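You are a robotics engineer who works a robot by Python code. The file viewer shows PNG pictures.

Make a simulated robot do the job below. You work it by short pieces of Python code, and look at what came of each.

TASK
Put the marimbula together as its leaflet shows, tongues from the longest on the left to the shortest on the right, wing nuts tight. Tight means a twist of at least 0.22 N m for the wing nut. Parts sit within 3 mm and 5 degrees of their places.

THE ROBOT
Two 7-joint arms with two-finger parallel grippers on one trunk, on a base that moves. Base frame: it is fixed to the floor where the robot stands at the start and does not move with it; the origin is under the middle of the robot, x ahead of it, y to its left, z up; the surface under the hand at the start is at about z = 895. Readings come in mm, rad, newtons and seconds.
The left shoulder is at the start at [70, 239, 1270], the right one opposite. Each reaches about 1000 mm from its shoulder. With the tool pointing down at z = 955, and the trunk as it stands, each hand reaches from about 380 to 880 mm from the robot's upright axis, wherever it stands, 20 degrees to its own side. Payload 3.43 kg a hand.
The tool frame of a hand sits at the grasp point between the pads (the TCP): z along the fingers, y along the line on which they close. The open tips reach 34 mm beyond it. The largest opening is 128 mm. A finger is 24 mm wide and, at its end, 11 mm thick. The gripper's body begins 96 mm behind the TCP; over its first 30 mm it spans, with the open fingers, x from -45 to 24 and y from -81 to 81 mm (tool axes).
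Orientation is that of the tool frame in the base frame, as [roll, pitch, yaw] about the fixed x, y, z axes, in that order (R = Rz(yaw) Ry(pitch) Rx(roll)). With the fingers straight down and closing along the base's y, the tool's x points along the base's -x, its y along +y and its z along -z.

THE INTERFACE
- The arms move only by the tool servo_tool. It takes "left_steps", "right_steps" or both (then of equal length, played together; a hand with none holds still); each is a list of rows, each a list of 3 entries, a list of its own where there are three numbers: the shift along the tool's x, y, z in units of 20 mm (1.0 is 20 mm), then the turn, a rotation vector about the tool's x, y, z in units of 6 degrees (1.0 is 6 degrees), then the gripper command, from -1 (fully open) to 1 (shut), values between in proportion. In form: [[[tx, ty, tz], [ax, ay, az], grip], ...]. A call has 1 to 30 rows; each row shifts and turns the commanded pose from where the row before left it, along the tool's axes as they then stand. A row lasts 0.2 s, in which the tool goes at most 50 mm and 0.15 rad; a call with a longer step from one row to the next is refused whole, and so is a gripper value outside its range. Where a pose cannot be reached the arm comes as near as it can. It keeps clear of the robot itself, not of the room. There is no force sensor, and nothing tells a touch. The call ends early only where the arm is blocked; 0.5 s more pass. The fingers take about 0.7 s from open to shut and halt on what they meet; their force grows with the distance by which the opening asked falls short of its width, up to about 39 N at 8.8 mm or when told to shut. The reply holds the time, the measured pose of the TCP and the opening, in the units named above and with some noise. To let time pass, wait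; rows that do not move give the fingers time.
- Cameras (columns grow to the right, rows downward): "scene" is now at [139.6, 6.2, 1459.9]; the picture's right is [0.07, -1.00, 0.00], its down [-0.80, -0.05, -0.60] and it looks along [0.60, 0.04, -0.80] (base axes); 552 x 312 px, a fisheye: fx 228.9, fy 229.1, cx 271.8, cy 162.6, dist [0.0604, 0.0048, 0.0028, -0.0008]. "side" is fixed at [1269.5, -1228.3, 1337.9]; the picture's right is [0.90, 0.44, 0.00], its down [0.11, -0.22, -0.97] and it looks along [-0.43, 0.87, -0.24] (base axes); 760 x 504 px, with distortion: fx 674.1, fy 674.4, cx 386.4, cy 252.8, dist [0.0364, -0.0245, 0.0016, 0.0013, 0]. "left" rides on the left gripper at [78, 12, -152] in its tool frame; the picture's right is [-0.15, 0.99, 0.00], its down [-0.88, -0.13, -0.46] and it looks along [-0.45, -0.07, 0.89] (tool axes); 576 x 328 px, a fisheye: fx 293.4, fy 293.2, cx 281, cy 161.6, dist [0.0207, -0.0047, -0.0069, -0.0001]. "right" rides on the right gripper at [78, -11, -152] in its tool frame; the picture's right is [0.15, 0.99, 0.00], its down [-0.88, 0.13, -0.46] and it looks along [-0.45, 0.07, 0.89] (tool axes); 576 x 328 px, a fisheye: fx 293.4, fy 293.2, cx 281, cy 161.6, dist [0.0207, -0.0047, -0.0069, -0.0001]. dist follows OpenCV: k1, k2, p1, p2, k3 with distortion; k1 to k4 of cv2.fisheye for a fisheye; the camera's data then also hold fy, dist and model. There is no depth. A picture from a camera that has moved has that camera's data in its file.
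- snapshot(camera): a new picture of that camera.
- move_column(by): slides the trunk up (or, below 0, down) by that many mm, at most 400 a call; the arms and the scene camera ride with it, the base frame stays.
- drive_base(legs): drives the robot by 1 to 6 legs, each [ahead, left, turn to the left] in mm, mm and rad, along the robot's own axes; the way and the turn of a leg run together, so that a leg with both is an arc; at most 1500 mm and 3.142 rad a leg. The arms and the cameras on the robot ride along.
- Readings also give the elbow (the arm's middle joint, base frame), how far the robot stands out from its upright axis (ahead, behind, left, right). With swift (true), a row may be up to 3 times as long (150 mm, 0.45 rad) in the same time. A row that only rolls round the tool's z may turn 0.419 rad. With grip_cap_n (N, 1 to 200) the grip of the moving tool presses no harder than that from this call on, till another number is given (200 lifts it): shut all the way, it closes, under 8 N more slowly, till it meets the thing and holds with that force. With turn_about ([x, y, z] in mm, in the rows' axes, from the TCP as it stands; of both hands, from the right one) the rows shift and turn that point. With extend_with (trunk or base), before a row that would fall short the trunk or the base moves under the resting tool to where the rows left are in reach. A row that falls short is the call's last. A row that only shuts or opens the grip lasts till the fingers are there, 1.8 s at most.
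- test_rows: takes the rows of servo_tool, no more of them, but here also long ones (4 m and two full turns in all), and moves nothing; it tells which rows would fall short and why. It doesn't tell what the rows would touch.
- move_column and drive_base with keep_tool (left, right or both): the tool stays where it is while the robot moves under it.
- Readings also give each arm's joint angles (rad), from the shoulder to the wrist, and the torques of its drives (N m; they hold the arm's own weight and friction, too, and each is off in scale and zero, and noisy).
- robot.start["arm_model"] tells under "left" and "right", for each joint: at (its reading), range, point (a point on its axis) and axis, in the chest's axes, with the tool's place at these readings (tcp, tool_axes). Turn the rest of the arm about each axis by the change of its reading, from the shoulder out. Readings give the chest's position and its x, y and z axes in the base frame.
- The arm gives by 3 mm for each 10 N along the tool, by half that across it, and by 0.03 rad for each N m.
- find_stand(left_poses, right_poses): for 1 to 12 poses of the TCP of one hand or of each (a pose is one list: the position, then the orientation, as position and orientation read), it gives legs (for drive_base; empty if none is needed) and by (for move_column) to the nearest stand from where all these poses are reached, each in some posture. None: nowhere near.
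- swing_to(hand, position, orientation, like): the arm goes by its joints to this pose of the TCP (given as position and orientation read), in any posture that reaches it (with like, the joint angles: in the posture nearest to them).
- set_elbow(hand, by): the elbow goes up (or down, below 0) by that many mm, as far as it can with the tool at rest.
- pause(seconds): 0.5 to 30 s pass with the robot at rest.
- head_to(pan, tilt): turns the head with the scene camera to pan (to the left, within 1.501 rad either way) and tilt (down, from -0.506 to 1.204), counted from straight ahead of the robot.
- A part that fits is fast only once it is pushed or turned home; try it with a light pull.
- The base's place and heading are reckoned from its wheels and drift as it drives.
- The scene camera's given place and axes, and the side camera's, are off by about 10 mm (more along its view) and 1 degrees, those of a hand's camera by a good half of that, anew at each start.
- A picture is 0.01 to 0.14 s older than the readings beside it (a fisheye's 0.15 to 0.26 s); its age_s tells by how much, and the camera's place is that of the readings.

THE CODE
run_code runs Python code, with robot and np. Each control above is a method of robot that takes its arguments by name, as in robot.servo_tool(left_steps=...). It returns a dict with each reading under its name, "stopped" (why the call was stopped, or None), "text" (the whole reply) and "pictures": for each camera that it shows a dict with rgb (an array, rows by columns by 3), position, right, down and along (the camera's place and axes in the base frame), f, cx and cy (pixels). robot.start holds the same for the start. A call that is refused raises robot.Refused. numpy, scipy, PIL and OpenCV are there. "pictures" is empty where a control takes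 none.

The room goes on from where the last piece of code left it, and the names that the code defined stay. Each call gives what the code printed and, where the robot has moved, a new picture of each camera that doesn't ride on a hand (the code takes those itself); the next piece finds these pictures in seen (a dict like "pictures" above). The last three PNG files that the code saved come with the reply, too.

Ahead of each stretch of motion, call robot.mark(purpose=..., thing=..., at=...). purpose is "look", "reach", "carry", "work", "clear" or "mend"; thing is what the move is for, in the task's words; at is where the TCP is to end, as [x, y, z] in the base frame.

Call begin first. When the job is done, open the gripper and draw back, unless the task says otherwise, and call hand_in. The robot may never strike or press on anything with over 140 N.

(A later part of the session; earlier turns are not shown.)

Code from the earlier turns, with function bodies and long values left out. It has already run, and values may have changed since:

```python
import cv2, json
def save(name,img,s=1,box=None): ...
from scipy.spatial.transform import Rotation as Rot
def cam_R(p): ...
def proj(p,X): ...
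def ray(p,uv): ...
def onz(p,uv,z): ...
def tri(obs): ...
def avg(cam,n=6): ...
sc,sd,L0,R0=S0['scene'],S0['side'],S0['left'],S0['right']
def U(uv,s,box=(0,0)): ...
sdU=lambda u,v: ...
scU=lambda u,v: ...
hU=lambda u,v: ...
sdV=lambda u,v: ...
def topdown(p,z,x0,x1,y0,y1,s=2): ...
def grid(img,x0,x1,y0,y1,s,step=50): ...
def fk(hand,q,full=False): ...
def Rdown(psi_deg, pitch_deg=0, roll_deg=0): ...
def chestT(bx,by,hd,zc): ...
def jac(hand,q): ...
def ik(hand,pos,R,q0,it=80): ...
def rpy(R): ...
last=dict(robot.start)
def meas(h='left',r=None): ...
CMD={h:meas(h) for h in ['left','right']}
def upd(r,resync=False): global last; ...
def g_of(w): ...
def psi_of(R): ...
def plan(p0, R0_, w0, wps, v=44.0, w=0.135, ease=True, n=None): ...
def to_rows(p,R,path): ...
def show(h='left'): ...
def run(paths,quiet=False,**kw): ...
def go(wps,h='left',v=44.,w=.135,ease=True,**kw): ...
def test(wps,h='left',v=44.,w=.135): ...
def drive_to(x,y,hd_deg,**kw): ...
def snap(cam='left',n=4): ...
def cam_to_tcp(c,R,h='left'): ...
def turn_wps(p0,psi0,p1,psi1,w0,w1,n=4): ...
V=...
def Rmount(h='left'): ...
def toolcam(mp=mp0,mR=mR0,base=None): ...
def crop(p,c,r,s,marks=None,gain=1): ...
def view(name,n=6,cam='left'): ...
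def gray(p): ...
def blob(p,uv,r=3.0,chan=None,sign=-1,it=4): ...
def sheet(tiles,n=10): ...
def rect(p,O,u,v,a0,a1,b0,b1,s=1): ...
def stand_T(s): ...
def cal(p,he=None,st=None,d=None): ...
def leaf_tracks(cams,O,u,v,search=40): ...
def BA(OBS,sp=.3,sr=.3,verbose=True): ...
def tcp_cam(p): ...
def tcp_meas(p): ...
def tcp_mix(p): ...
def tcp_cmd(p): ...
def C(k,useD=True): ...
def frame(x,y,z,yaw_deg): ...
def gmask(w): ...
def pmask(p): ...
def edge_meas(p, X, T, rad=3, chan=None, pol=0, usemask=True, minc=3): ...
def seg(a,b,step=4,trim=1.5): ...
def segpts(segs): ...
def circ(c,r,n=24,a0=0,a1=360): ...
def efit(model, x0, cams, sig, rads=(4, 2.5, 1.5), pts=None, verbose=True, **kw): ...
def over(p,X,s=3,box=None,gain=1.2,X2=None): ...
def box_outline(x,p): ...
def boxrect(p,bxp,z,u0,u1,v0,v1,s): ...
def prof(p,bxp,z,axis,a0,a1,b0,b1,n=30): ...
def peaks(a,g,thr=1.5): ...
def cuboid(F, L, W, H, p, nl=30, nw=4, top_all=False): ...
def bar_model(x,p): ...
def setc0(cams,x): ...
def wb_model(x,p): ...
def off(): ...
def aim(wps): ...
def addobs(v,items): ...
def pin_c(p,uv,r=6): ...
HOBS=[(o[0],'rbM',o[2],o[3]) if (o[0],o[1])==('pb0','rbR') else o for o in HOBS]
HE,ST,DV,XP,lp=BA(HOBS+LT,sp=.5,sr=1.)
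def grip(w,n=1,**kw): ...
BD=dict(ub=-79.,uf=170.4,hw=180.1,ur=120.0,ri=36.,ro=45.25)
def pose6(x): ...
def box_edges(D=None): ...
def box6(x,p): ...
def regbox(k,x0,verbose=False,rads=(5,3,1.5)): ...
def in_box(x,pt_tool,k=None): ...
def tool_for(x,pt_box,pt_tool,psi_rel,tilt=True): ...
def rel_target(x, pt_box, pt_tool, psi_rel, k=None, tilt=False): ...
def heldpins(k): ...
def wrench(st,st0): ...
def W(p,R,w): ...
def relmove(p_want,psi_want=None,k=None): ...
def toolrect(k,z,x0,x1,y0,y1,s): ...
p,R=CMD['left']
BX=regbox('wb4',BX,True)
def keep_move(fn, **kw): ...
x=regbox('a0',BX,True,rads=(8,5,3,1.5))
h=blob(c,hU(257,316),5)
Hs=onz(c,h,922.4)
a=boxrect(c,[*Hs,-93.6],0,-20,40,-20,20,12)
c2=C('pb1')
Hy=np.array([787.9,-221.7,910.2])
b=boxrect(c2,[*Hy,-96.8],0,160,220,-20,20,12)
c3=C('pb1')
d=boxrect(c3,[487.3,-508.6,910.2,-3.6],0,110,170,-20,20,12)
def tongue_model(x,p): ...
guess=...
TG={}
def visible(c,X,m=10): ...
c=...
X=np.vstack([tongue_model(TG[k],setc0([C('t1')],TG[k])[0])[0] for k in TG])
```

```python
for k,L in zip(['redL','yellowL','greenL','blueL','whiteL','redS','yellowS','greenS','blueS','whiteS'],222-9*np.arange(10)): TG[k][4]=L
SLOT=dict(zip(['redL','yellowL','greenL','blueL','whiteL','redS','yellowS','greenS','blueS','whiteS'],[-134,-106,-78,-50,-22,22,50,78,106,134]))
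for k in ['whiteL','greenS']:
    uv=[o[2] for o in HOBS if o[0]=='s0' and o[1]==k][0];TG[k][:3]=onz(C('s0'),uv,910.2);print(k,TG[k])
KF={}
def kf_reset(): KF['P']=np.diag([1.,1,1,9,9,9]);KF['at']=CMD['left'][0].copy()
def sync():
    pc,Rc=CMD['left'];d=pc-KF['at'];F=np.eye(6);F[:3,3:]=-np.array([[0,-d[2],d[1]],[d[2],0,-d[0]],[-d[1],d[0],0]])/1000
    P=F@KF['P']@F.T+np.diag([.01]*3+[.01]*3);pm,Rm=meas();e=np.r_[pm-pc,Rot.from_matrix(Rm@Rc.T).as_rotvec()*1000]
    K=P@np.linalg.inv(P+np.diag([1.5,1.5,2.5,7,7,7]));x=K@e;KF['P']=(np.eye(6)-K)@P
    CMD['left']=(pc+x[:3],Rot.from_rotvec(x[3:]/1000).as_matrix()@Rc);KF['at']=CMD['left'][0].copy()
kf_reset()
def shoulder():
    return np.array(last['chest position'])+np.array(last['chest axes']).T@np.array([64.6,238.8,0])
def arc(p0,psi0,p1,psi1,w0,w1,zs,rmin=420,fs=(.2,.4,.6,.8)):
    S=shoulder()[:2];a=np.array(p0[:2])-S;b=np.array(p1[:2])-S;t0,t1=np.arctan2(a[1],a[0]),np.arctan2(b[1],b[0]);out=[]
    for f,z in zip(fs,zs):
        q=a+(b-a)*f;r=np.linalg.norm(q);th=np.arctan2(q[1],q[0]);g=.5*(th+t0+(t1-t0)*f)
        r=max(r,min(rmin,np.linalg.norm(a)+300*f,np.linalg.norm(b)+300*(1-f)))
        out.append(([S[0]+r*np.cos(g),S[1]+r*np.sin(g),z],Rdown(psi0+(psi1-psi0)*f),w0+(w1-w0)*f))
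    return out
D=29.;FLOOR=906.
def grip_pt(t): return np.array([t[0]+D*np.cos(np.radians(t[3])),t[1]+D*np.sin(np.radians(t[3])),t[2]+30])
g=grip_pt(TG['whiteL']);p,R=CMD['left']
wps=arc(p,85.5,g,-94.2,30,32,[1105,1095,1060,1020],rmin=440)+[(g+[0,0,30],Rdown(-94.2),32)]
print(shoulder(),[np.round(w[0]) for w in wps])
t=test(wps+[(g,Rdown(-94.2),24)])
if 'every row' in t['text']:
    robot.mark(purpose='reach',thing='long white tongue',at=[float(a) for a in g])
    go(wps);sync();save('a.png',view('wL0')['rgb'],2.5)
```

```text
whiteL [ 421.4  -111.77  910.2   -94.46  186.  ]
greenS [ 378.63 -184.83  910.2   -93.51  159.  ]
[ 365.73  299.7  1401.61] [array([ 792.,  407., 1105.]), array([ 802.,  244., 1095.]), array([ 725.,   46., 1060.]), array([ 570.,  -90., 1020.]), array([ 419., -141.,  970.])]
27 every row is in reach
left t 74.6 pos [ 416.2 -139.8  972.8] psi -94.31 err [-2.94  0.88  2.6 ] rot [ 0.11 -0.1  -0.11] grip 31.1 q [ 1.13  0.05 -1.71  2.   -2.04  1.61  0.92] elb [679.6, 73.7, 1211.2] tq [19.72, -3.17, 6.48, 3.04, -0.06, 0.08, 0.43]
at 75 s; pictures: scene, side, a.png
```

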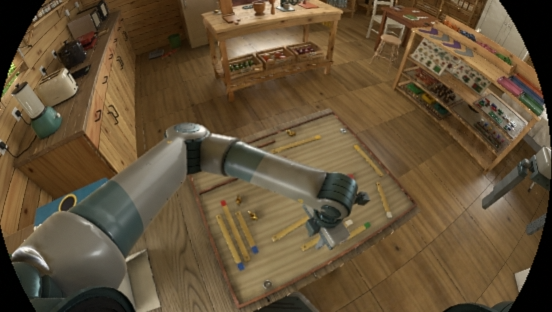

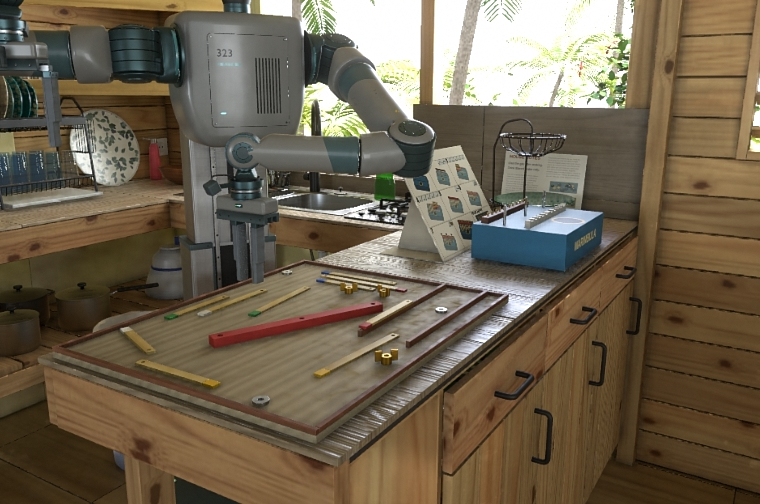

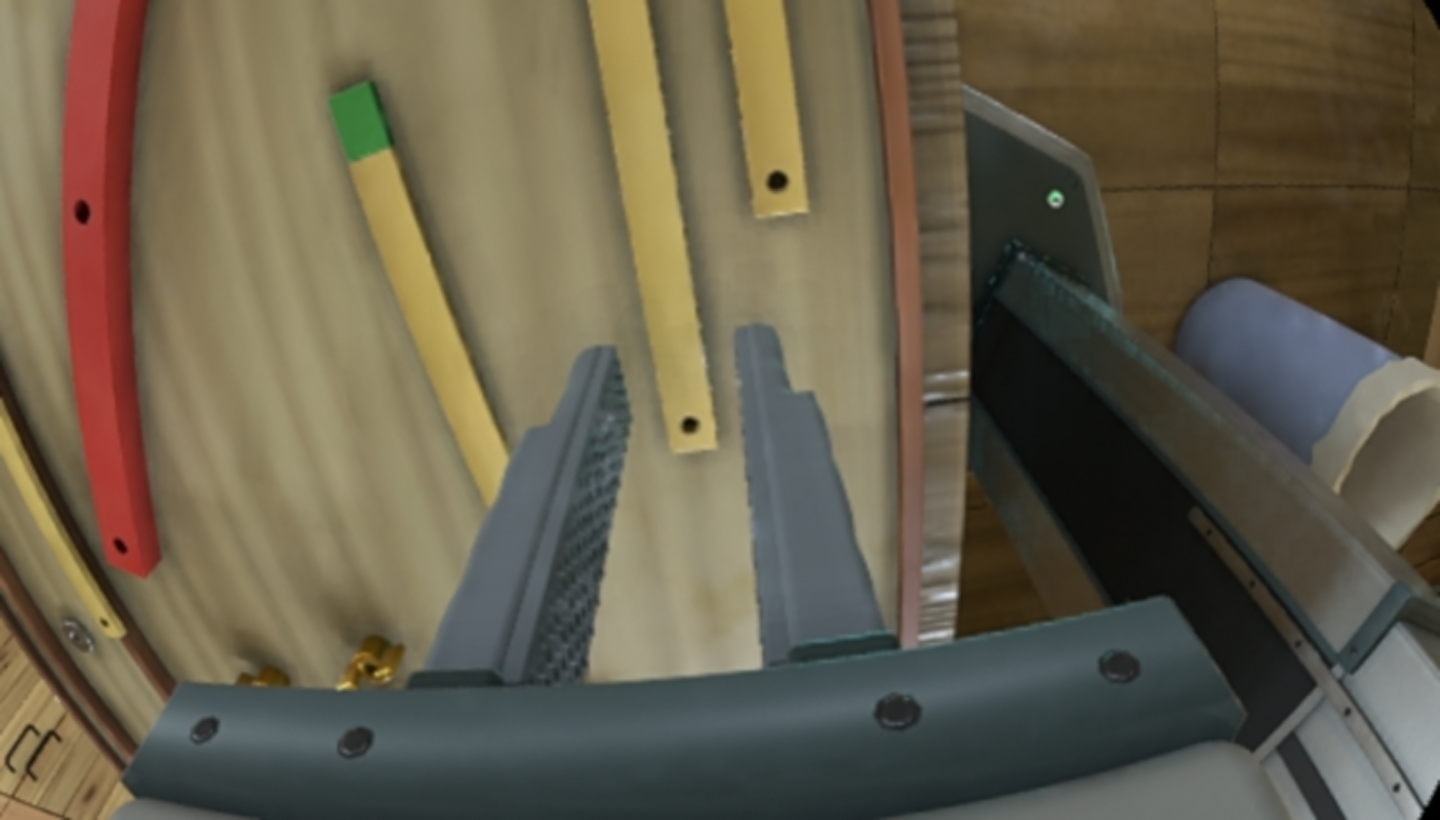

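```python
def fit_tongue(k,vname,x0=None,z=None,rads=(6,3,1.5),verbose=True):
    c=C(vname);x0=np.array(TG[k] if x0 is None else x0,float);z=x0[2] if z is None else z;L=x0[4]
    h=blob(c,proj(c,[x0[0],x0[1],z])[0],9,it=3);h=blob(c,h,6);H=onz(c,h,z);x0[:3]=H;setc0([c],x0)
    m=lambda y,p:tongue_model([y[0],y[1],z,y[2],L,y[3]],p)
    y=efit(m,[H[0],H[1],x0[3],16],[c],[3,3,3,1],rads=rads,pts=lambda y,p:(proj(p,[y[0],y[1],z])[0]-h)/.1,verbose=False)
    if verbose: print(k,'hole',H,'fit',y)
    return np.array([y[0],y[1],z,y[2],L])
def hole_in_tool(vname,z=30.,uv=None):
    tc=toolcam(HE['p'],HE['R'],V[vname]);h=blob(tc,proj(tc,[-D,0,z])[0] if uv is None else uv,9,it=3);h=blob(tc,h,6.5);return onz(tc,h,z),h
def descend_to_tongue(k,vname,w=24,dy=0,press=1.2):
    t=fit_tongue(k,vname);TG[k]=t;g=grip_pt(t);R=Rdown(t[3]);g=g+R[:,1]*dy
    p,Rc=relmove(g,t[3],vname)
    zmix=(meas('left',V[vname]['state'])[0][2]-V[vname]['cmd'][0][2])
    p[2]=g[2]-1.0-press-.3*zmix
    go([(p+[0,0,12],Rc,w),(p,Rc,w)],v=11)
descend_to_tongue('whiteL','wL0')
view('wL1');Hh,uv=hole_in_tool('wL1');print(Hh,uv,wrench(last,V['wL0']['state']))
save('a.png',toolrect('wL1',30,-60,95,-30,30,8))
tc=toolcam(HE['p'],HE['R'],V['wL1'])
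for xr in [(16,30),(70,85)]: print(peaks(*prof(tc,[0,0,30,0],0,1,-14,14,*xr),8))
print(peaks(*prof(tc,[0,0,30,0],0,0,-46,-20,-1,1),8))
```

```text
whiteL hole [ 421.63 -108.85  910.2 ] fit [ 421.59 -108.79  -94.39   15.65]
left t 75.9 pos [ 422.  -139.2  940.5] psi -94.31 err [ 1.93 -1.54  2.93] rot [0.04 0.02 0.11] grip 23.9 q [ 1.09  0.07 -1.75  1.95 -2.1   1.57  0.87] elb [676.9, 82.0, 1194.8] tq [16.91, -2.48, 3.8, 1.41, 0.05, -0.5, 0.28]
[-28.31   2.56  30.  ] [281.51 186.63] [ -0.78  -1.89 -10.28   0.19   0.33  -0.15]
[(-5.25, 23.1), (10.75, -55.8)]
[(-5.25, 45.1), (11.0, -56.7)]
[(-38.75, 30.6), (-37.25, -12.2), (-30.75, -32.3), (-26.5, 28.9)]
at 76 s; pictures: scene, side, a.png
```

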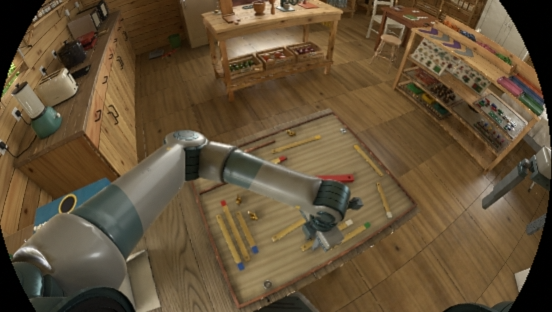

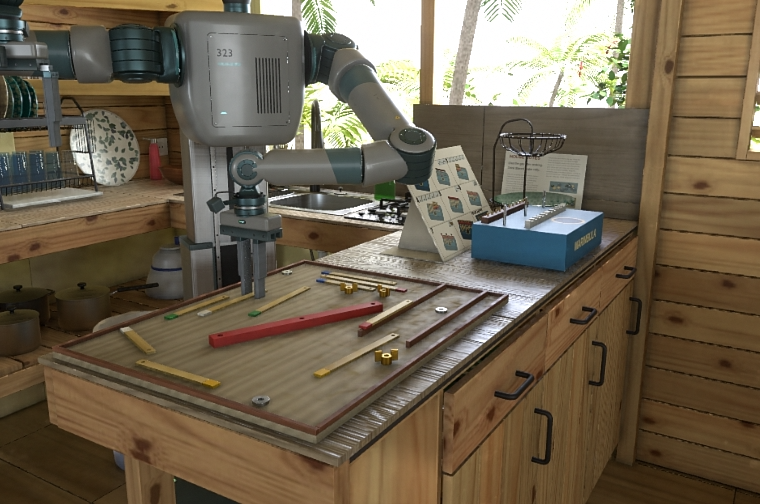

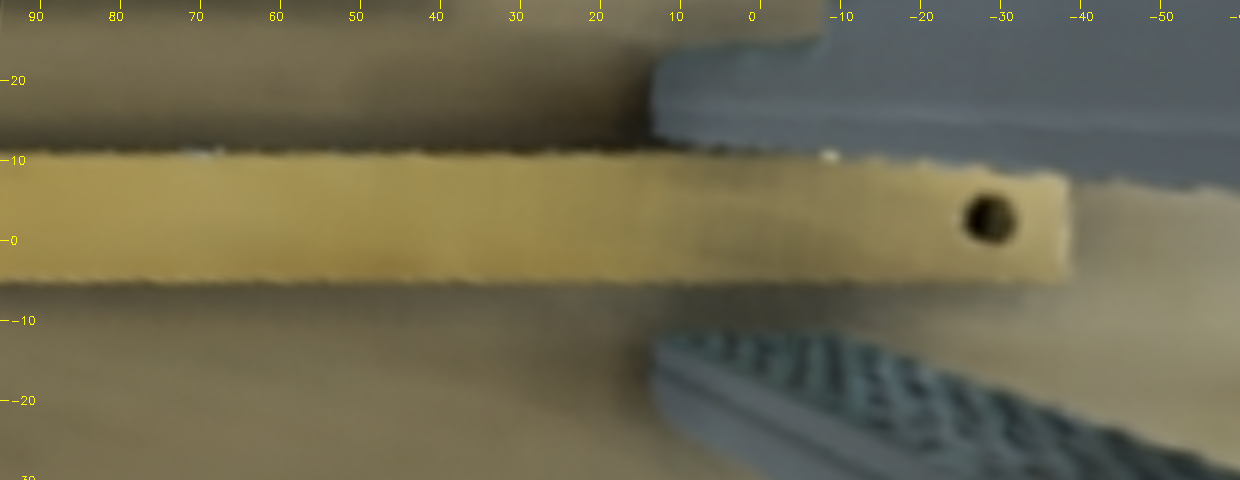

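```python
p,R=CMD['left'];p1=p+R[:,1]*1.5+[0,0,1.5]
run({'left':[(p1,R,19),(p1,R,0),(p1,R,0),(p1,R,0)]})
view('wL2');save('a.png',toolrect('wL2',30,-60,95,-30,30,8))
def held_prof(v):
    tc=toolcam(HE['p'],HE['R'],V[v])
    for xr in [(16,30),(70,85)]: print(' sides',xr,peaks(*prof(tc,[0,0,30,0],0,1,-14,14,*xr),14))
    print(' hole',peaks(*prof(tc,[0,0,30,0],0,0,-46,-20,-1.5,-.3),10),'end',peaks(*prof(tc,[0,0,30,0],0,0,-46,-34,-6,-2),8))
held_prof('wL2')
```

```text
left t 76.7 pos [ 421.5 -139.5  940.5] psi -94.37 err [ 2.93 -1.96  1.43] rot [0.04 0.02 0.06] grip 14.7 q [ 1.09  0.07 -1.75  1.95 -2.1   1.57  0.88] elb [676.7, 80.4, 1194.6] tq [17.19, -3.22, 4.08, 1.83, -0.03, -1.03, 0.32]
 sides (16, 30) [(-8.0, 40.5), (8.25, -53.7)]
 sides (70, 85) [(-7.75, 44.4), (8.5, -49.7)]
 hole [(-38.75, 21.5), (-32.0, -43.8), (-29.25, -14.6), (-26.25, 75.0)] end [(-39.5, 16.1), (-37.5, -10.6)]
at 77 s; pictures: scene, side, a.png
```

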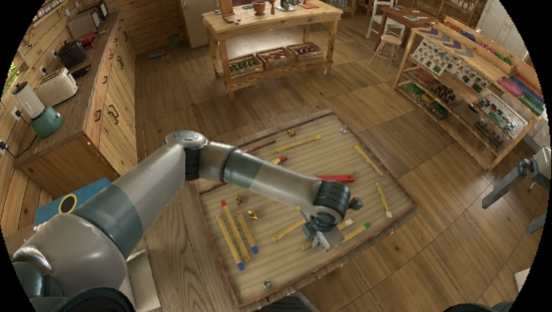

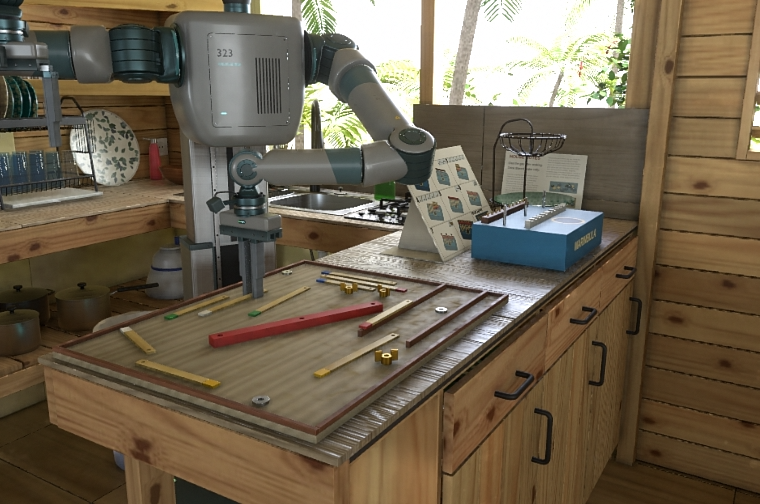

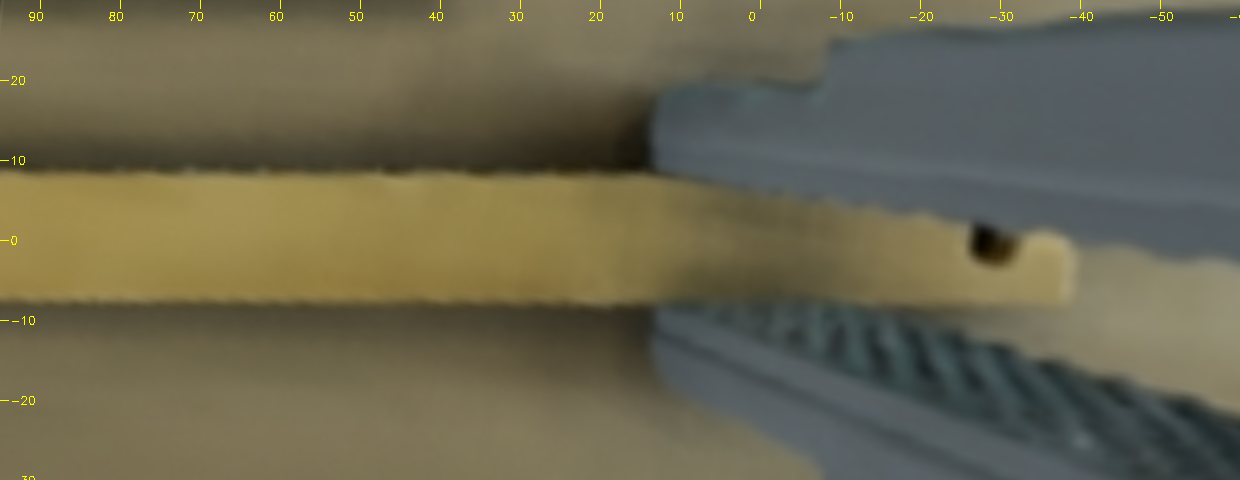

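```python
BXC=np.array([797,596,989,-4.35,0,0]);UB=-55.0;VB=.3
def carry_tongue(k,hx,psi_from,hov=28.,zs=(1020,1075,1105,1108),rmin=440,dry=False):
    pt,Rt=tool_for(BXC,[UB,SLOT[k]+VB,hov],[hx,0,34],0);p,R=CMD['left'];psi1=BXC[3]
    top=pt.copy();top[2]=1098
    wps=[(p+[0,0,25],R,0)]+arc(p,psi_from,top,psi1,0,0,zs,rmin=rmin,fs=(.15,.38,.6,.82))
    wps[-1]=(wps[-1][0],Rdown(psi1+(psi_from-psi1)*.08),0)
    wps+=[(top,Rt,0),(pt+[0,0,20],Rt,0)]
    path=plan(p,R,0,wps);path=path[:-1]+[(pt+[0,0,18],Rt,0),(pt+[0,0,9],Rt,0),(pt+[0,0,3],Rt,0),(pt,Rt,0)]
    t=test(wps+[(pt,Rt,0)])
    if dry or 'every row' not in t['text']: print([np.round(w[0]) for w in wps]);return False
    robot.mark(purpose='carry',thing=NAME[k],at=[float(a) for a in pt-[0,0,hov-13.7]])
    run({'left':path});sync();return True
NAME={k:('long ' if k[-1]=='L' else 'short ')+k[:-1]+' tongue' for k in SLOT}
if carry_tongue('whiteL',-29.1,-94.3):
    save('a.png',view('wL3')['rgb'],2.5);held_prof('wL3')
    save('b.png',toolrect('wL3',30,-60,95,-45,45,8))
```

```text
25 every row is in reach
left t 83.5 pos [ 768.5  575.4 1053.3] psi -4.18 err [-1.03 -0.93  2.3 ] rot [ 0.09 -0.01  0.17] grip 14.7 q [ 1.19  1.95 -1.68  1.91 -1.59  1.09  0.48] elb [497.4, 704.8, 1445.9] tq [-0.43, 10.5, 6.66, -0.44, -0.02, -0.14, 0.4]
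 sides (16, 30) [(-8.0, 35.8), (-6.75, -14.2), (8.5, -35.5)]
 sides (70, 85) [(-8.0, 55.9), (8.75, -65.5)]
 hole [(-38.5, 22.5), (-31.75, -42.4), (-29.25, 17.7), (-26.0, 41.6)] end []
at 84 s; pictures: scene, side, a.png, b.png
```

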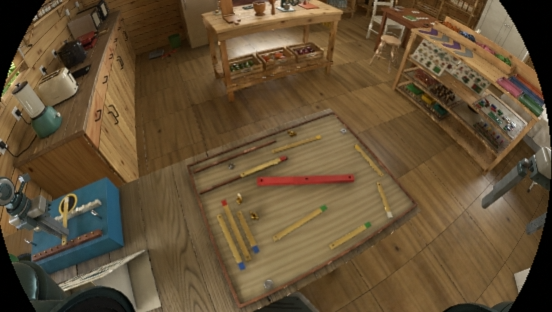

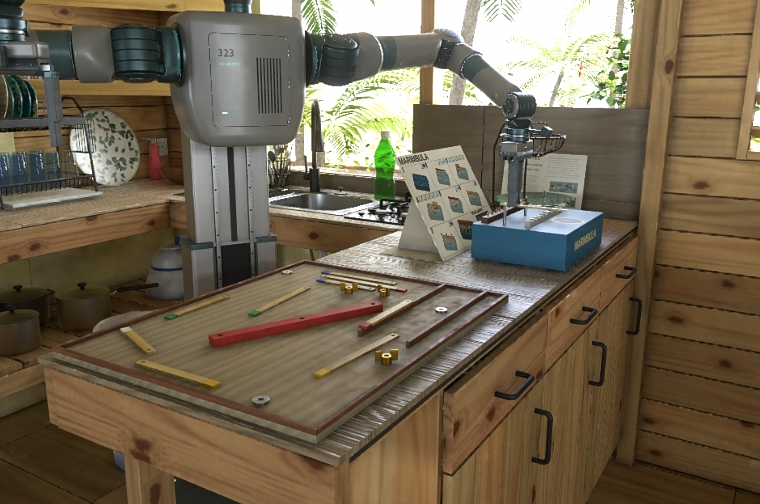

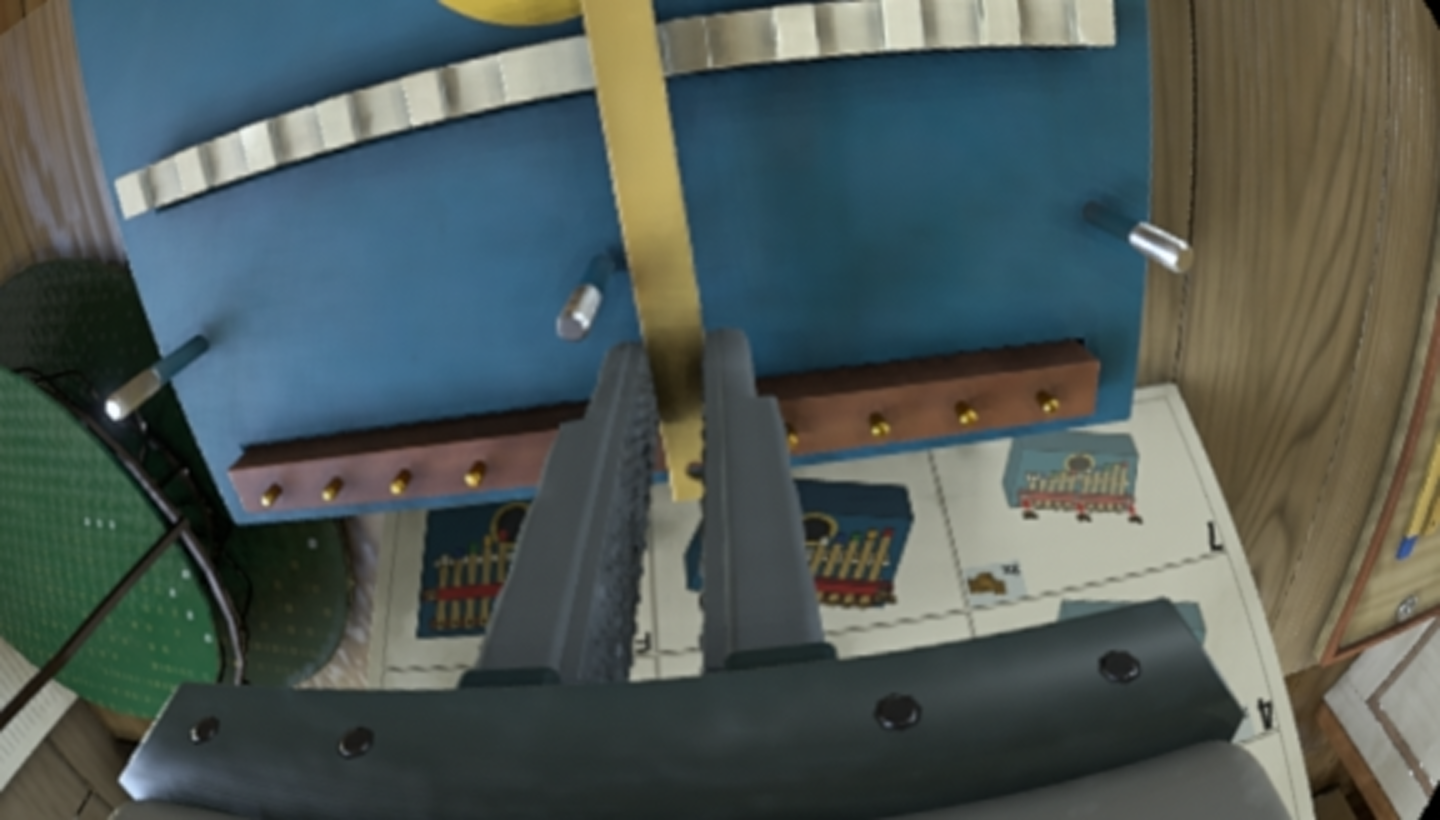

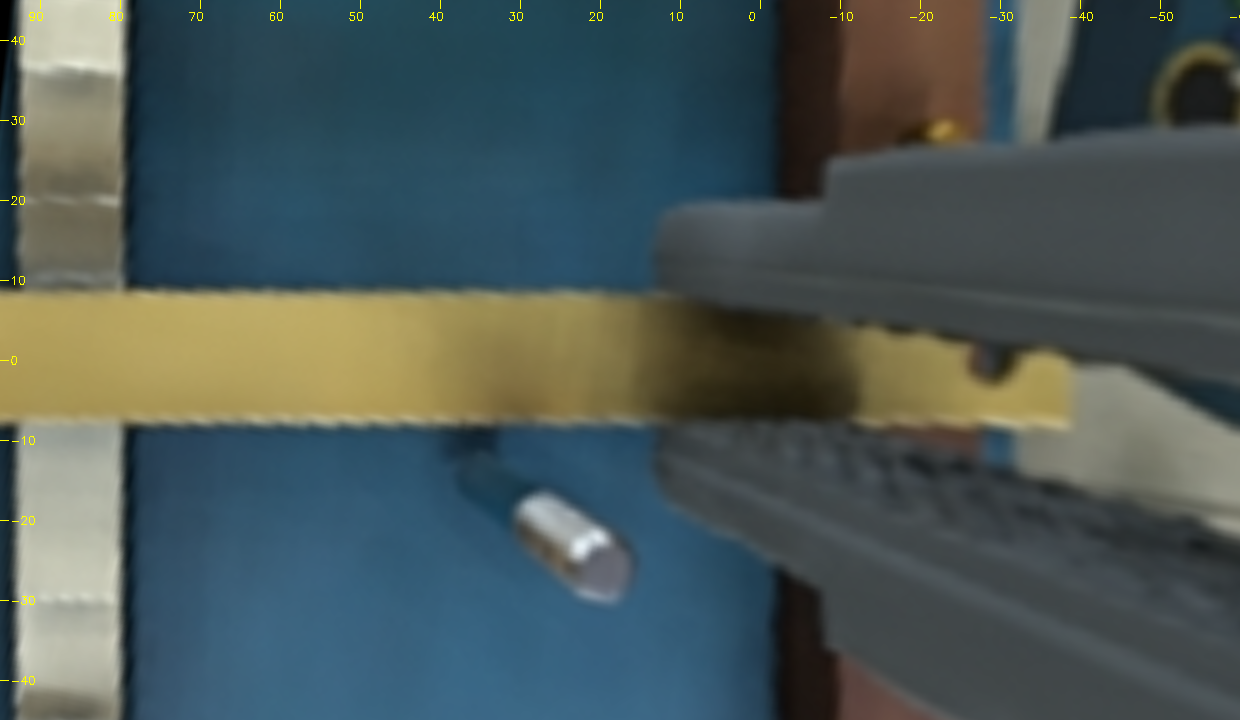

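```python
BR=np.array([-55.,.3,0,13.7, 61.3,.3,0,18.6, -43.2, 20.4,14.4,13.6,10.8])  # pin bar u,v,yaw,top | white u,v,yaw,top | groove edge | widths, half centre tooth, tooth
def asm_edges(br,cb,placed=()):
    # cb: camera place in box axes (fixed for the choice of edges)
    Xs=[];Ts=[];lab=[]
    def add(S,F=None,yaw=0,l=''):
        X,T=segpts(S)
        if F: X=F(X);T=T@Rot.from_euler('z',yaw,degrees=True).as_matrix().T
        Xs.append(X);Ts.append(T);lab.extend([l]*len(X))
    ub,uf,hw=BD['ub'],BD['uf'],BD['hw']
    S=[((uf,-hw,0),(uf,hw,0),40)]+[((ub,sg*hw,0),(uf,sg*hw,0),50) for sg in(-1,1) if sg*cb[1]<hw-10]
    if (cb[0]+66)/cb[2]*14<11.5: S.append(((ub,-hw,0),(ub,hw,0),50))
    add(S,l='box')
    for r in(BD['ri'],BD['ro']):
        a,t=circ((BD['ur'],0,.2),r,40);Xs.append(a);Ts.append(t);lab.extend(['ring']*40)
    F=frame(br[0],br[1],br[3],br[2]);w=br[9]/2
    S=[((-w,-155,-.4),(-w,155,-.4),50)]+[((-w+1,sg*155.2,-.4),(w-1,sg*155.2,-.4),6) for sg in(-1,1) if sg*cb[1]<150]
    add(S,F,br[2],'pbar')
    if cb[0]>-30: add([((br[8],-155,0),(br[8],155,0),50)],l='groove')
    F=frame(br[4],br[5],br[7],br[6]);w=br[10]/2;c,tw=br[11],br[12]
    teeth=[(-c,c)]+[(sg*(36+28*i)-tw/2,sg*(36+28*i)+tw/2) for i in range(4) for sg in(-1,1)]+[(-155.2,-148+tw/2),(148-tw/2,155.2)]
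    S=[]
    for a,b in teeth:
        for sg in(-1,1):
            if sg*(cb[0]-61)<12: S.append(((sg*w,a+1,-.3),(sg*w,b-1,-.3),3))
        if b>cb[1]+15: S.append(((-w+1,b,-.2),(w-1,b,-.2),3))
        if a<cb[1]-15: S.append(((-w+1,a,-.2),(w-1,a,-.2),3))
    add(S,F,br[6],'white')
    return np.vstack(Xs),np.vstack(Ts),np.array(lab)
def occl_mask(p,x,heldz=None,placed=(),heldL=230,extra=()):
    # mask with gripper, held tongue, placed tongues and studs
    m=gmask(p['state']['left_grip_width']);o,R=pose6(x);q=np.zeros_like(m)
    def poly(cam,P_): cv2.fillConvexPoly(q,cv2.convexHull(np.round(np.clip(proj(cam,P_),-500,1500)).astype(np.int32)),255)
    if heldz is not None:
        tc=toolcam(HE['p'],HE['R'])
        for a in range(-40,130,10): poly(tc,[(xx,yy,zz) for xx in(a,a+10) for yy in(-8,8) for zz in(heldz,heldz+4)])
    for k in placed:
        for a in np.arange(-65,TG[k][4]-65,10): poly(p,np.array([(uu,SLOT[k]+vv+.3,zz) for uu in(a,min(a+10,TG[k][4]-65)) for vv in(-8,8) for zz in(13.7,17.7)])@R.T+o)
    for v in(-156,0,156): poly(p,np.array([(.7+a,v+b,zz) for a in(-4,4) for b in(-4,4) for zz in(0,54.5)])@R.T+o)
    for P_ in extra: poly(p,np.array(P_)@R.T+o)
    return m|cv2.dilate(q,np.ones((5,5),np.uint8))
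def asm_fit(names,x0s,heldzs,placed=(),free=False,rads=(4,2,1.3),verbose=True,brsig=None,extra=()):
    cams=[]
    for i,(k,x,hz) in enumerate(zip(names,x0s,heldzs)):
        c=C(k);o,R=pose6(x);c['cb']=R.T@(c['position']-o);c['mask']=occl_mask(c,x,hz,placed,extra=extra);c['i']=i;cams.append(c)
    n=len(names)
    def model(x,p):
        o,R=pose6(x[6*p['i']:6*p['i']+6]);br=x[6*n:] if free else BR;X,T,_=asm_edges(br,p['cb']);return X@R.T+o,T@R.T
    x0=np.concatenate([np.r_[x[:4],0,0] for x in x0s]+([BR] if free else []))
    sig=np.concatenate([[3,3,2,.4,3,3]]*n+([brsig if brsig is not None else [1,1,.3,1,1,1,.3,1,1,.5,.5,.5,.5]] if free else []))
    x=efit(model,x0,cams,sig,rads=rads,verbose=verbose)
    return x,cams,model
xs=[regbox('wb4',BX),regbox('a0',BX),np.r_[797,596,989,-4.35,0,0]]
x,cams,model=asm_fit(['wL3'],[xs[2]],[30],rads=(6,4,2));xs[2]=x
x,cams,model=asm_fit(['wb4','a0','wL3'],xs,[None,None,30],free=True,rads=(2.5,1.5,1.2))
print('BR',x[18:]);X=model(x,cams[2])[0];ok=edge_meas(cams[2],*model(x,cams[2]),rad=1.3)[2]
save('a.png',over(cams[2],X[ok],4,(30,0,260,220),X2=X[~ok]));save('b.png',over(cams[2],X[ok],5,(250,0,490,200),X2=X[~ok]))
```

```text
fit [795.52 594.54 989.16  -4.5    1.94   0.67] 
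 sd [0.03 0.06 0.07 0.02 0.54 1.03] med [(268, 0.23)]
fit [794.98 595.23 989.07  -4.66   2.35  -1.61 798.32 595.71 987.85  -4.75   2.69  -4.5  795.41 594.19 988.68  -4.58   4.27   3.44 -54.62   0.88  -0.05  16.08
  61.27   0.7    0.04  20.04 -43.08  20.36  14.17  13.26  10.48] 
 sd [0.05 0.09 0.08 0.04 1.22 0.99 0.05 0.09 0.08 0.04 1.32 1.06 0.06 0.09 0.09 0.03 0.72 0.98 0.27 0.14 0.03 0.17 0.07 0.07 0.03 0.16 0.05 0.49 0.07 0.12 0.15] med [(259, 0.11), (243, 0.1), (275, 0.15)]
BR [-54.62   0.88  -0.05  16.08  61.27   0.7    0.04  20.04 -43.08  20.36  14.17  13.26  10.48]
at 84 s; pictures: a.png, b.png
```

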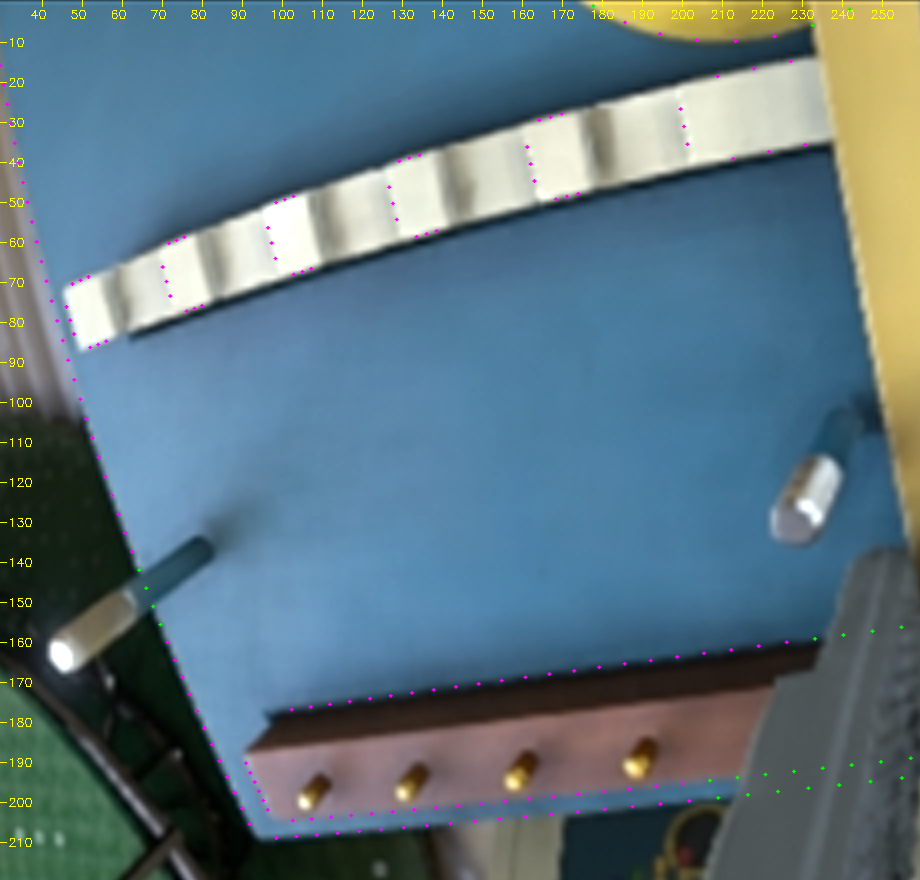

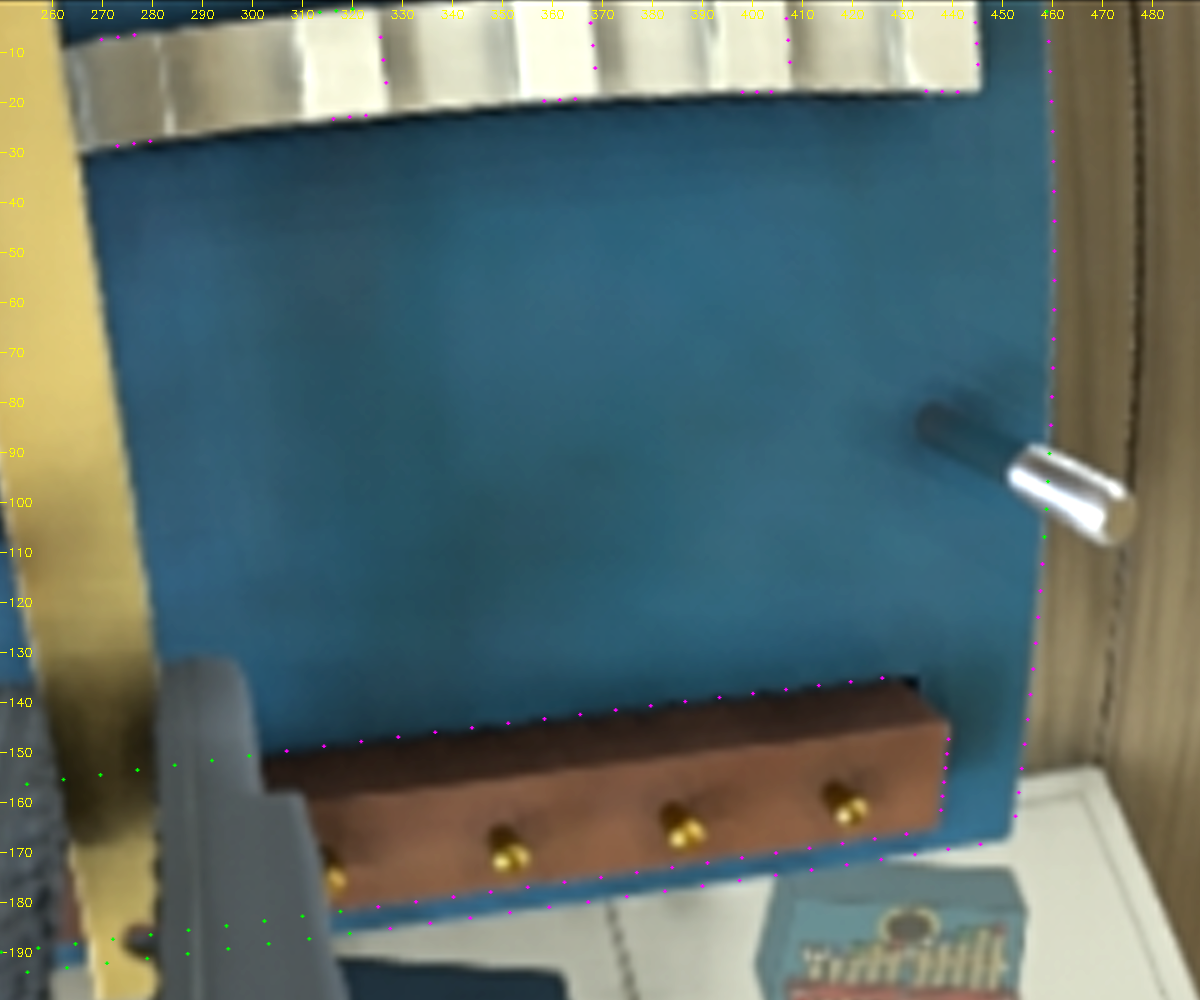

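```python
BR=x[18:].copy();BX=x[12:18].copy();c=cams[2];o,Rb=pose6(BX)
def to_box(X,x): o,R=pose6(x);return (np.array(X)-o)@R
def onbox(c,uv,z,x):
    o,R=pose6(x);v=ray(c,uv)@R;cb=(c['position']-o)@R;return (cb+v*((z-cb[2])/v[:,2])[:,None]).squeeze()
def pins_seen(c,x,z=23.):
    o,R=pose6(x);out=[]
    for v in SLOT.values():
        X=o+R@np.array([BR[0],v+BR[1],z])
        if visible(c,[X,X+R[:,1]*4,X-R[:,1]*4]).all():
            uv=pin_c(c,proj(c,X)[0],4.5);out.append((v,*onbox(c,uv,z,x)[:2]))
    return np.array(out)
for k,cc,xx in [('wL3',c,BX),('wb4',cams[0],x[:6]),('a0',cams[1],x[6:12])]:
    ps=pins_seen(cc,xx);print(k,cc['cb'],'u',ps[:,1],'dv',ps[:,2]-ps[:,0],np.polyfit(ps[:,0],ps[:,2],1)*[100,1])
for vr in [(-125,-115),(-97,-87),(58,68),(86,96)]: print(vr,peaks(*prof(c,BX,15.7,0,-72,-30,*vr),4))
save('a.png',boxrect(c,BX,16,-80,-25,-165,-40,12))
save('b.png',boxrect(c,BX,20,45,75,-165,165,4.6))
print('hole',in_box(BX,[[-28.95,0,34],[87.3,.4,34]],'wL3'))
```

```text
wL3 [ 56.45 -39.75 214.48] u [-54.7  -54.9  -54.97 -55.23 -55.42 -55.36 -54.75] dv [0.49 0.88 1.12 1.79 1.7  1.54 0.97] [100.29   1.19]
wb4 [ 80.25  81.36 246.79] u [-54.63 -54.39 -54.71 -54.77 -54.73 -54.8  -54.82] dv [0.52 0.35 0.58 0.73 0.24 0.45 0.5 ] [99.98  0.49]
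a0 [ 74.3   85.93 246.8 ] u [-54.89 -54.65 -54.8  -54.46 -54.68 -54.82] dv [0.79 0.42 0.87 0.43 0.39 0.4 ] [99.79  0.61]
(-125, -115) [(-68.75, -45.2), (-64.75, 4.6), (-44.75, -21.8), (-35.5, 15.6)]
(-97, -87) [(-68.75, -26.6), (-65.5, 6.0), (-44.75, -20.5), (-35.5, 10.9)]
(58, 68) [(-70.0, 31.6), (-65.25, 5.7), (-45.5, -35.4), (-38.75, -4.6), (-36.0, 23.4)]
(86, 96) [(-65.0, 4.5), (-62.0, 6.3), (-59.5, -5.8), (-45.5, -37.9), (-39.0, -4.2), (-35.75, 20.8)]
hole [[-54.38 -20.9   30.52]
 [ 61.87 -20.49  30.92]]
at 84 s; pictures: a.png, b.png
```

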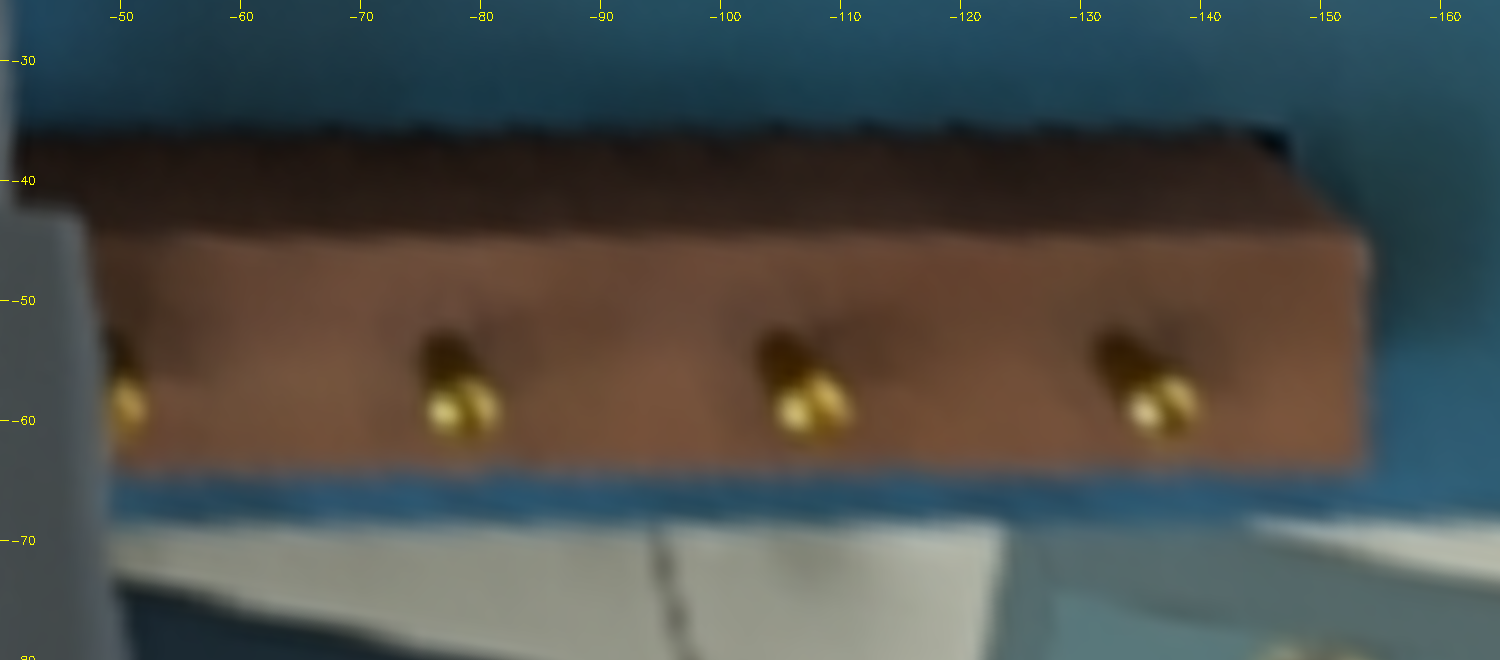

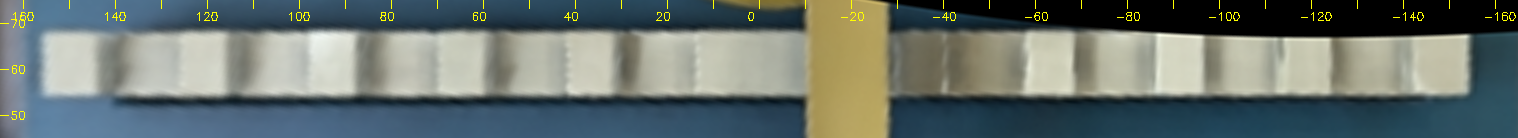

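```python
def tongue_target(k,x,hx,z,pin,notch,vname,hy=-.05,ny=.4):
    # commanded pose that puts the hole on pin (u,v) and the tongue's middle on notch v, bottom at height z
    cur=in_box(x,[[hx,hy,34],[hx+116,ny,34]],vname);pc,Rc=V[vname]['cmd'];o,Rb=pose6(x);pm,Rm=meas('left',V[vname]['state'])
    dyaw=((notch-pin[1])-(cur[1,1]-cur[0,1]))/116;dR=Rot.from_euler('z',dyaw).as_matrix()
    dp=Rb@(np.array([pin[0],pin[1],z])-cur[0])-(dR@Rm-Rm)@np.array([hx,hy,34])
    return pc+dp,dR@Rc
p1,R1=tongue_target('whiteL',BX,-28.95,27,(-55.0,-20.9),-21.3,'wL3');p2,R2=tongue_target('whiteL',BX,-28.95,22,(-55.0,-20.9),-21.3,'wL3')
run({'left':[(p1,R1,0),((p1+p2)/2,R1,0),(p2,R2,0)]})
view('wL4');BX,cams,model=asm_fit(['wL4'],[BX],[30]);print(in_box(BX,[[-28.95,0,34],[87.3,.4,34]]));held_prof('wL4');print(wrench(last,V['wL3']['state']))
ps=pins_seen(cams[0],BX);print('u',ps[:,1],'dv',ps[:,2]-ps[:,0])
save('a.png',toolrect('wL4',30,-60,95,-45,45,8))
```

```text
left t 84.5 pos [ 769.   576.7 1042.9] psi -4.76 err [ 0.58  0.75 -0.2 ] rot [ 0.    0.11 -0.08] grip 14.7 q [ 1.18  1.94 -1.7   1.9  -1.6   1.06  0.47] elb [498.7, 702.9, 1443.0] tq [0.21, 10.86, 6.3, -0.75, -0.03, -0.13, 0.54]
fit [796.64 596.11 986.18  -4.63   3.49   2.18] 
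 sd [0.03 0.06 0.06 0.02 0.48 0.85] med [(272, 0.15)]
[[-55.05 -21.41  22.73]
 [ 61.2  -22.07  22.76]]
 sides (16, 30) [(-8.0, 45.1), (8.5, -43.6)]
 sides (70, 85) [(-8.0, 72.1), (8.5, -74.7)]
 hole [(-38.5, 30.9), (-31.75, -48.2), (-29.25, 22.8), (-26.0, 42.4)] end []
[ 0.07  0.47 -0.68 -0.04 -0.02  0.14]
u [-55.11 -54.61 -54.96 -55.08 -55.23 -55.22 -55.04] dv [0.59 0.96 1.54 1.4  1.25 1.39 1.03]
at 85 s; pictures: scene, side, a.png
```

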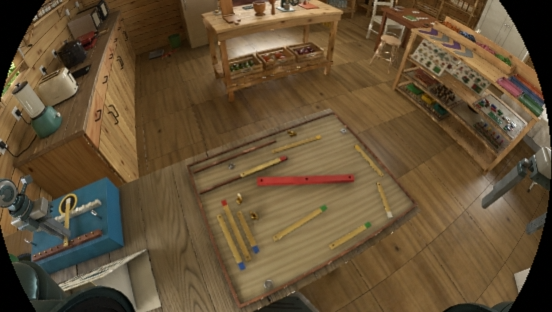

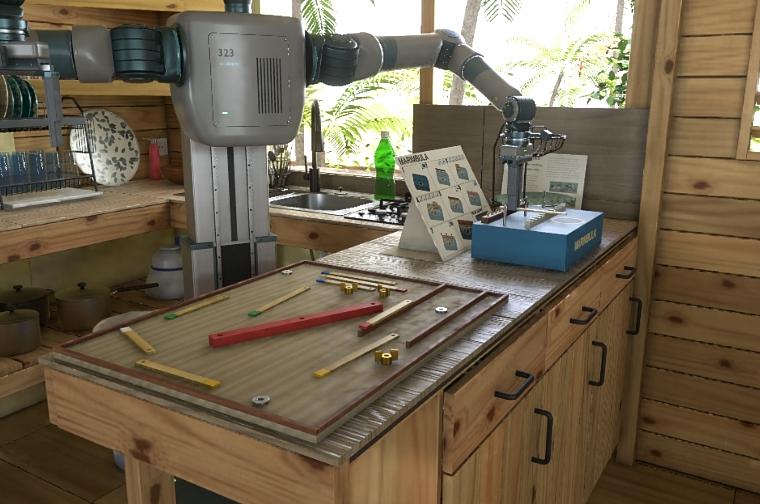

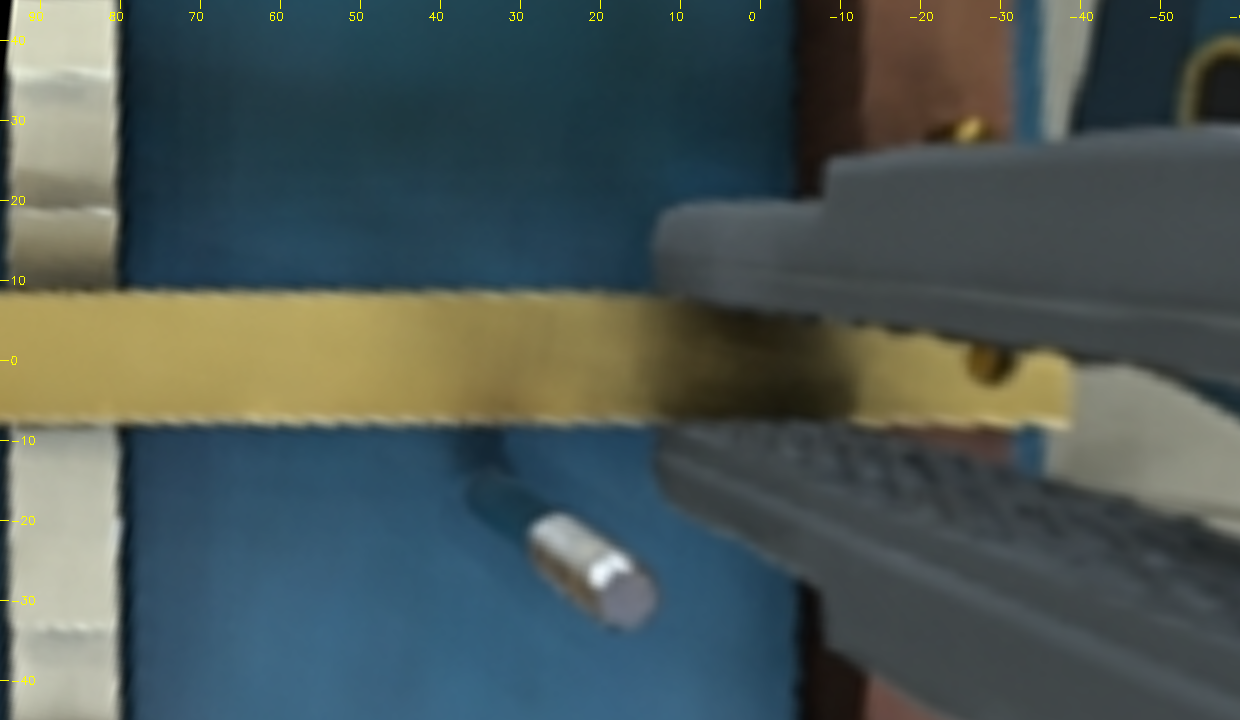

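```python
p1,R1=tongue_target('whiteL',BX,-28.95,21.5,(-55.0,-21.0),-21.4,'wL4');p2,R2=tongue_target('whiteL',BX,-28.95,14.3,(-55.0,-21.0),-21.4,'wL4')
run({'left':[(p1,R1,0),(p1+(p2-p1)*.35,R1,0),(p1+(p2-p1)*.7,R1,0),(p2,R2,0)]})
view('wL5');BX,cams,model=asm_fit(['wL5'],[BX],[30]);print(in_box(BX,[[-28.95,0,34],[87.3,.4,34]]));held_prof('wL5');print(wrench(last,V['wL3']['state']))
ps=pins_seen(cams[0],BX);print('u',ps[:,1],'dv',ps[:,2]-ps[:,0])
save('a.png',toolrect('wL5',30,-60,95,-45,45,8))
save('b.png',avg('side',3)['rgb'],8,(460,180,610,250))
```

```text
left t 85.9 pos [ 768.5  576.3 1038.1] psi -4.58 err [ 0.01 -0.12  3.43] rot [ 0.05 -0.01 -0.06] grip 14.7 q [ 1.19  1.94 -1.71  1.9  -1.6   1.06  0.47] elb [502.4, 704.1, 1437.5] tq [-1.32, 8.1, 2.29, -1.13, 0.27, -0.05, 0.57]
fit [796.48 595.93 987.21  -4.47   3.17   1.18] 
 sd [0.03 0.05 0.05 0.01 0.45 0.69] med [(272, 0.15)]
[[-55.34 -21.59  16.89]
 [ 60.91 -22.22  17.03]]
 sides (16, 30) [(-8.0, 48.0), (8.5, -55.8)]
 sides (70, 85) [(-9.5, -38.8), (-8.0, 93.2), (8.25, -47.7)]
 hole [(-38.5, 27.4), (-32.75, -48.1), (-30.5, 16.0), (-28.75, -22.0), (-26.0, 45.3)] end []
[  1.54   1.05 -13.22  -0.39   0.52   0.18]
u [-54.78 -54.79 -54.96 -55.17 -55.16 -55.   -55.02] dv [0.36 0.17 1.1  1.25 1.35 0.97 1.22]
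at 86 s; pictures: scene, side, a.png, b.png
```

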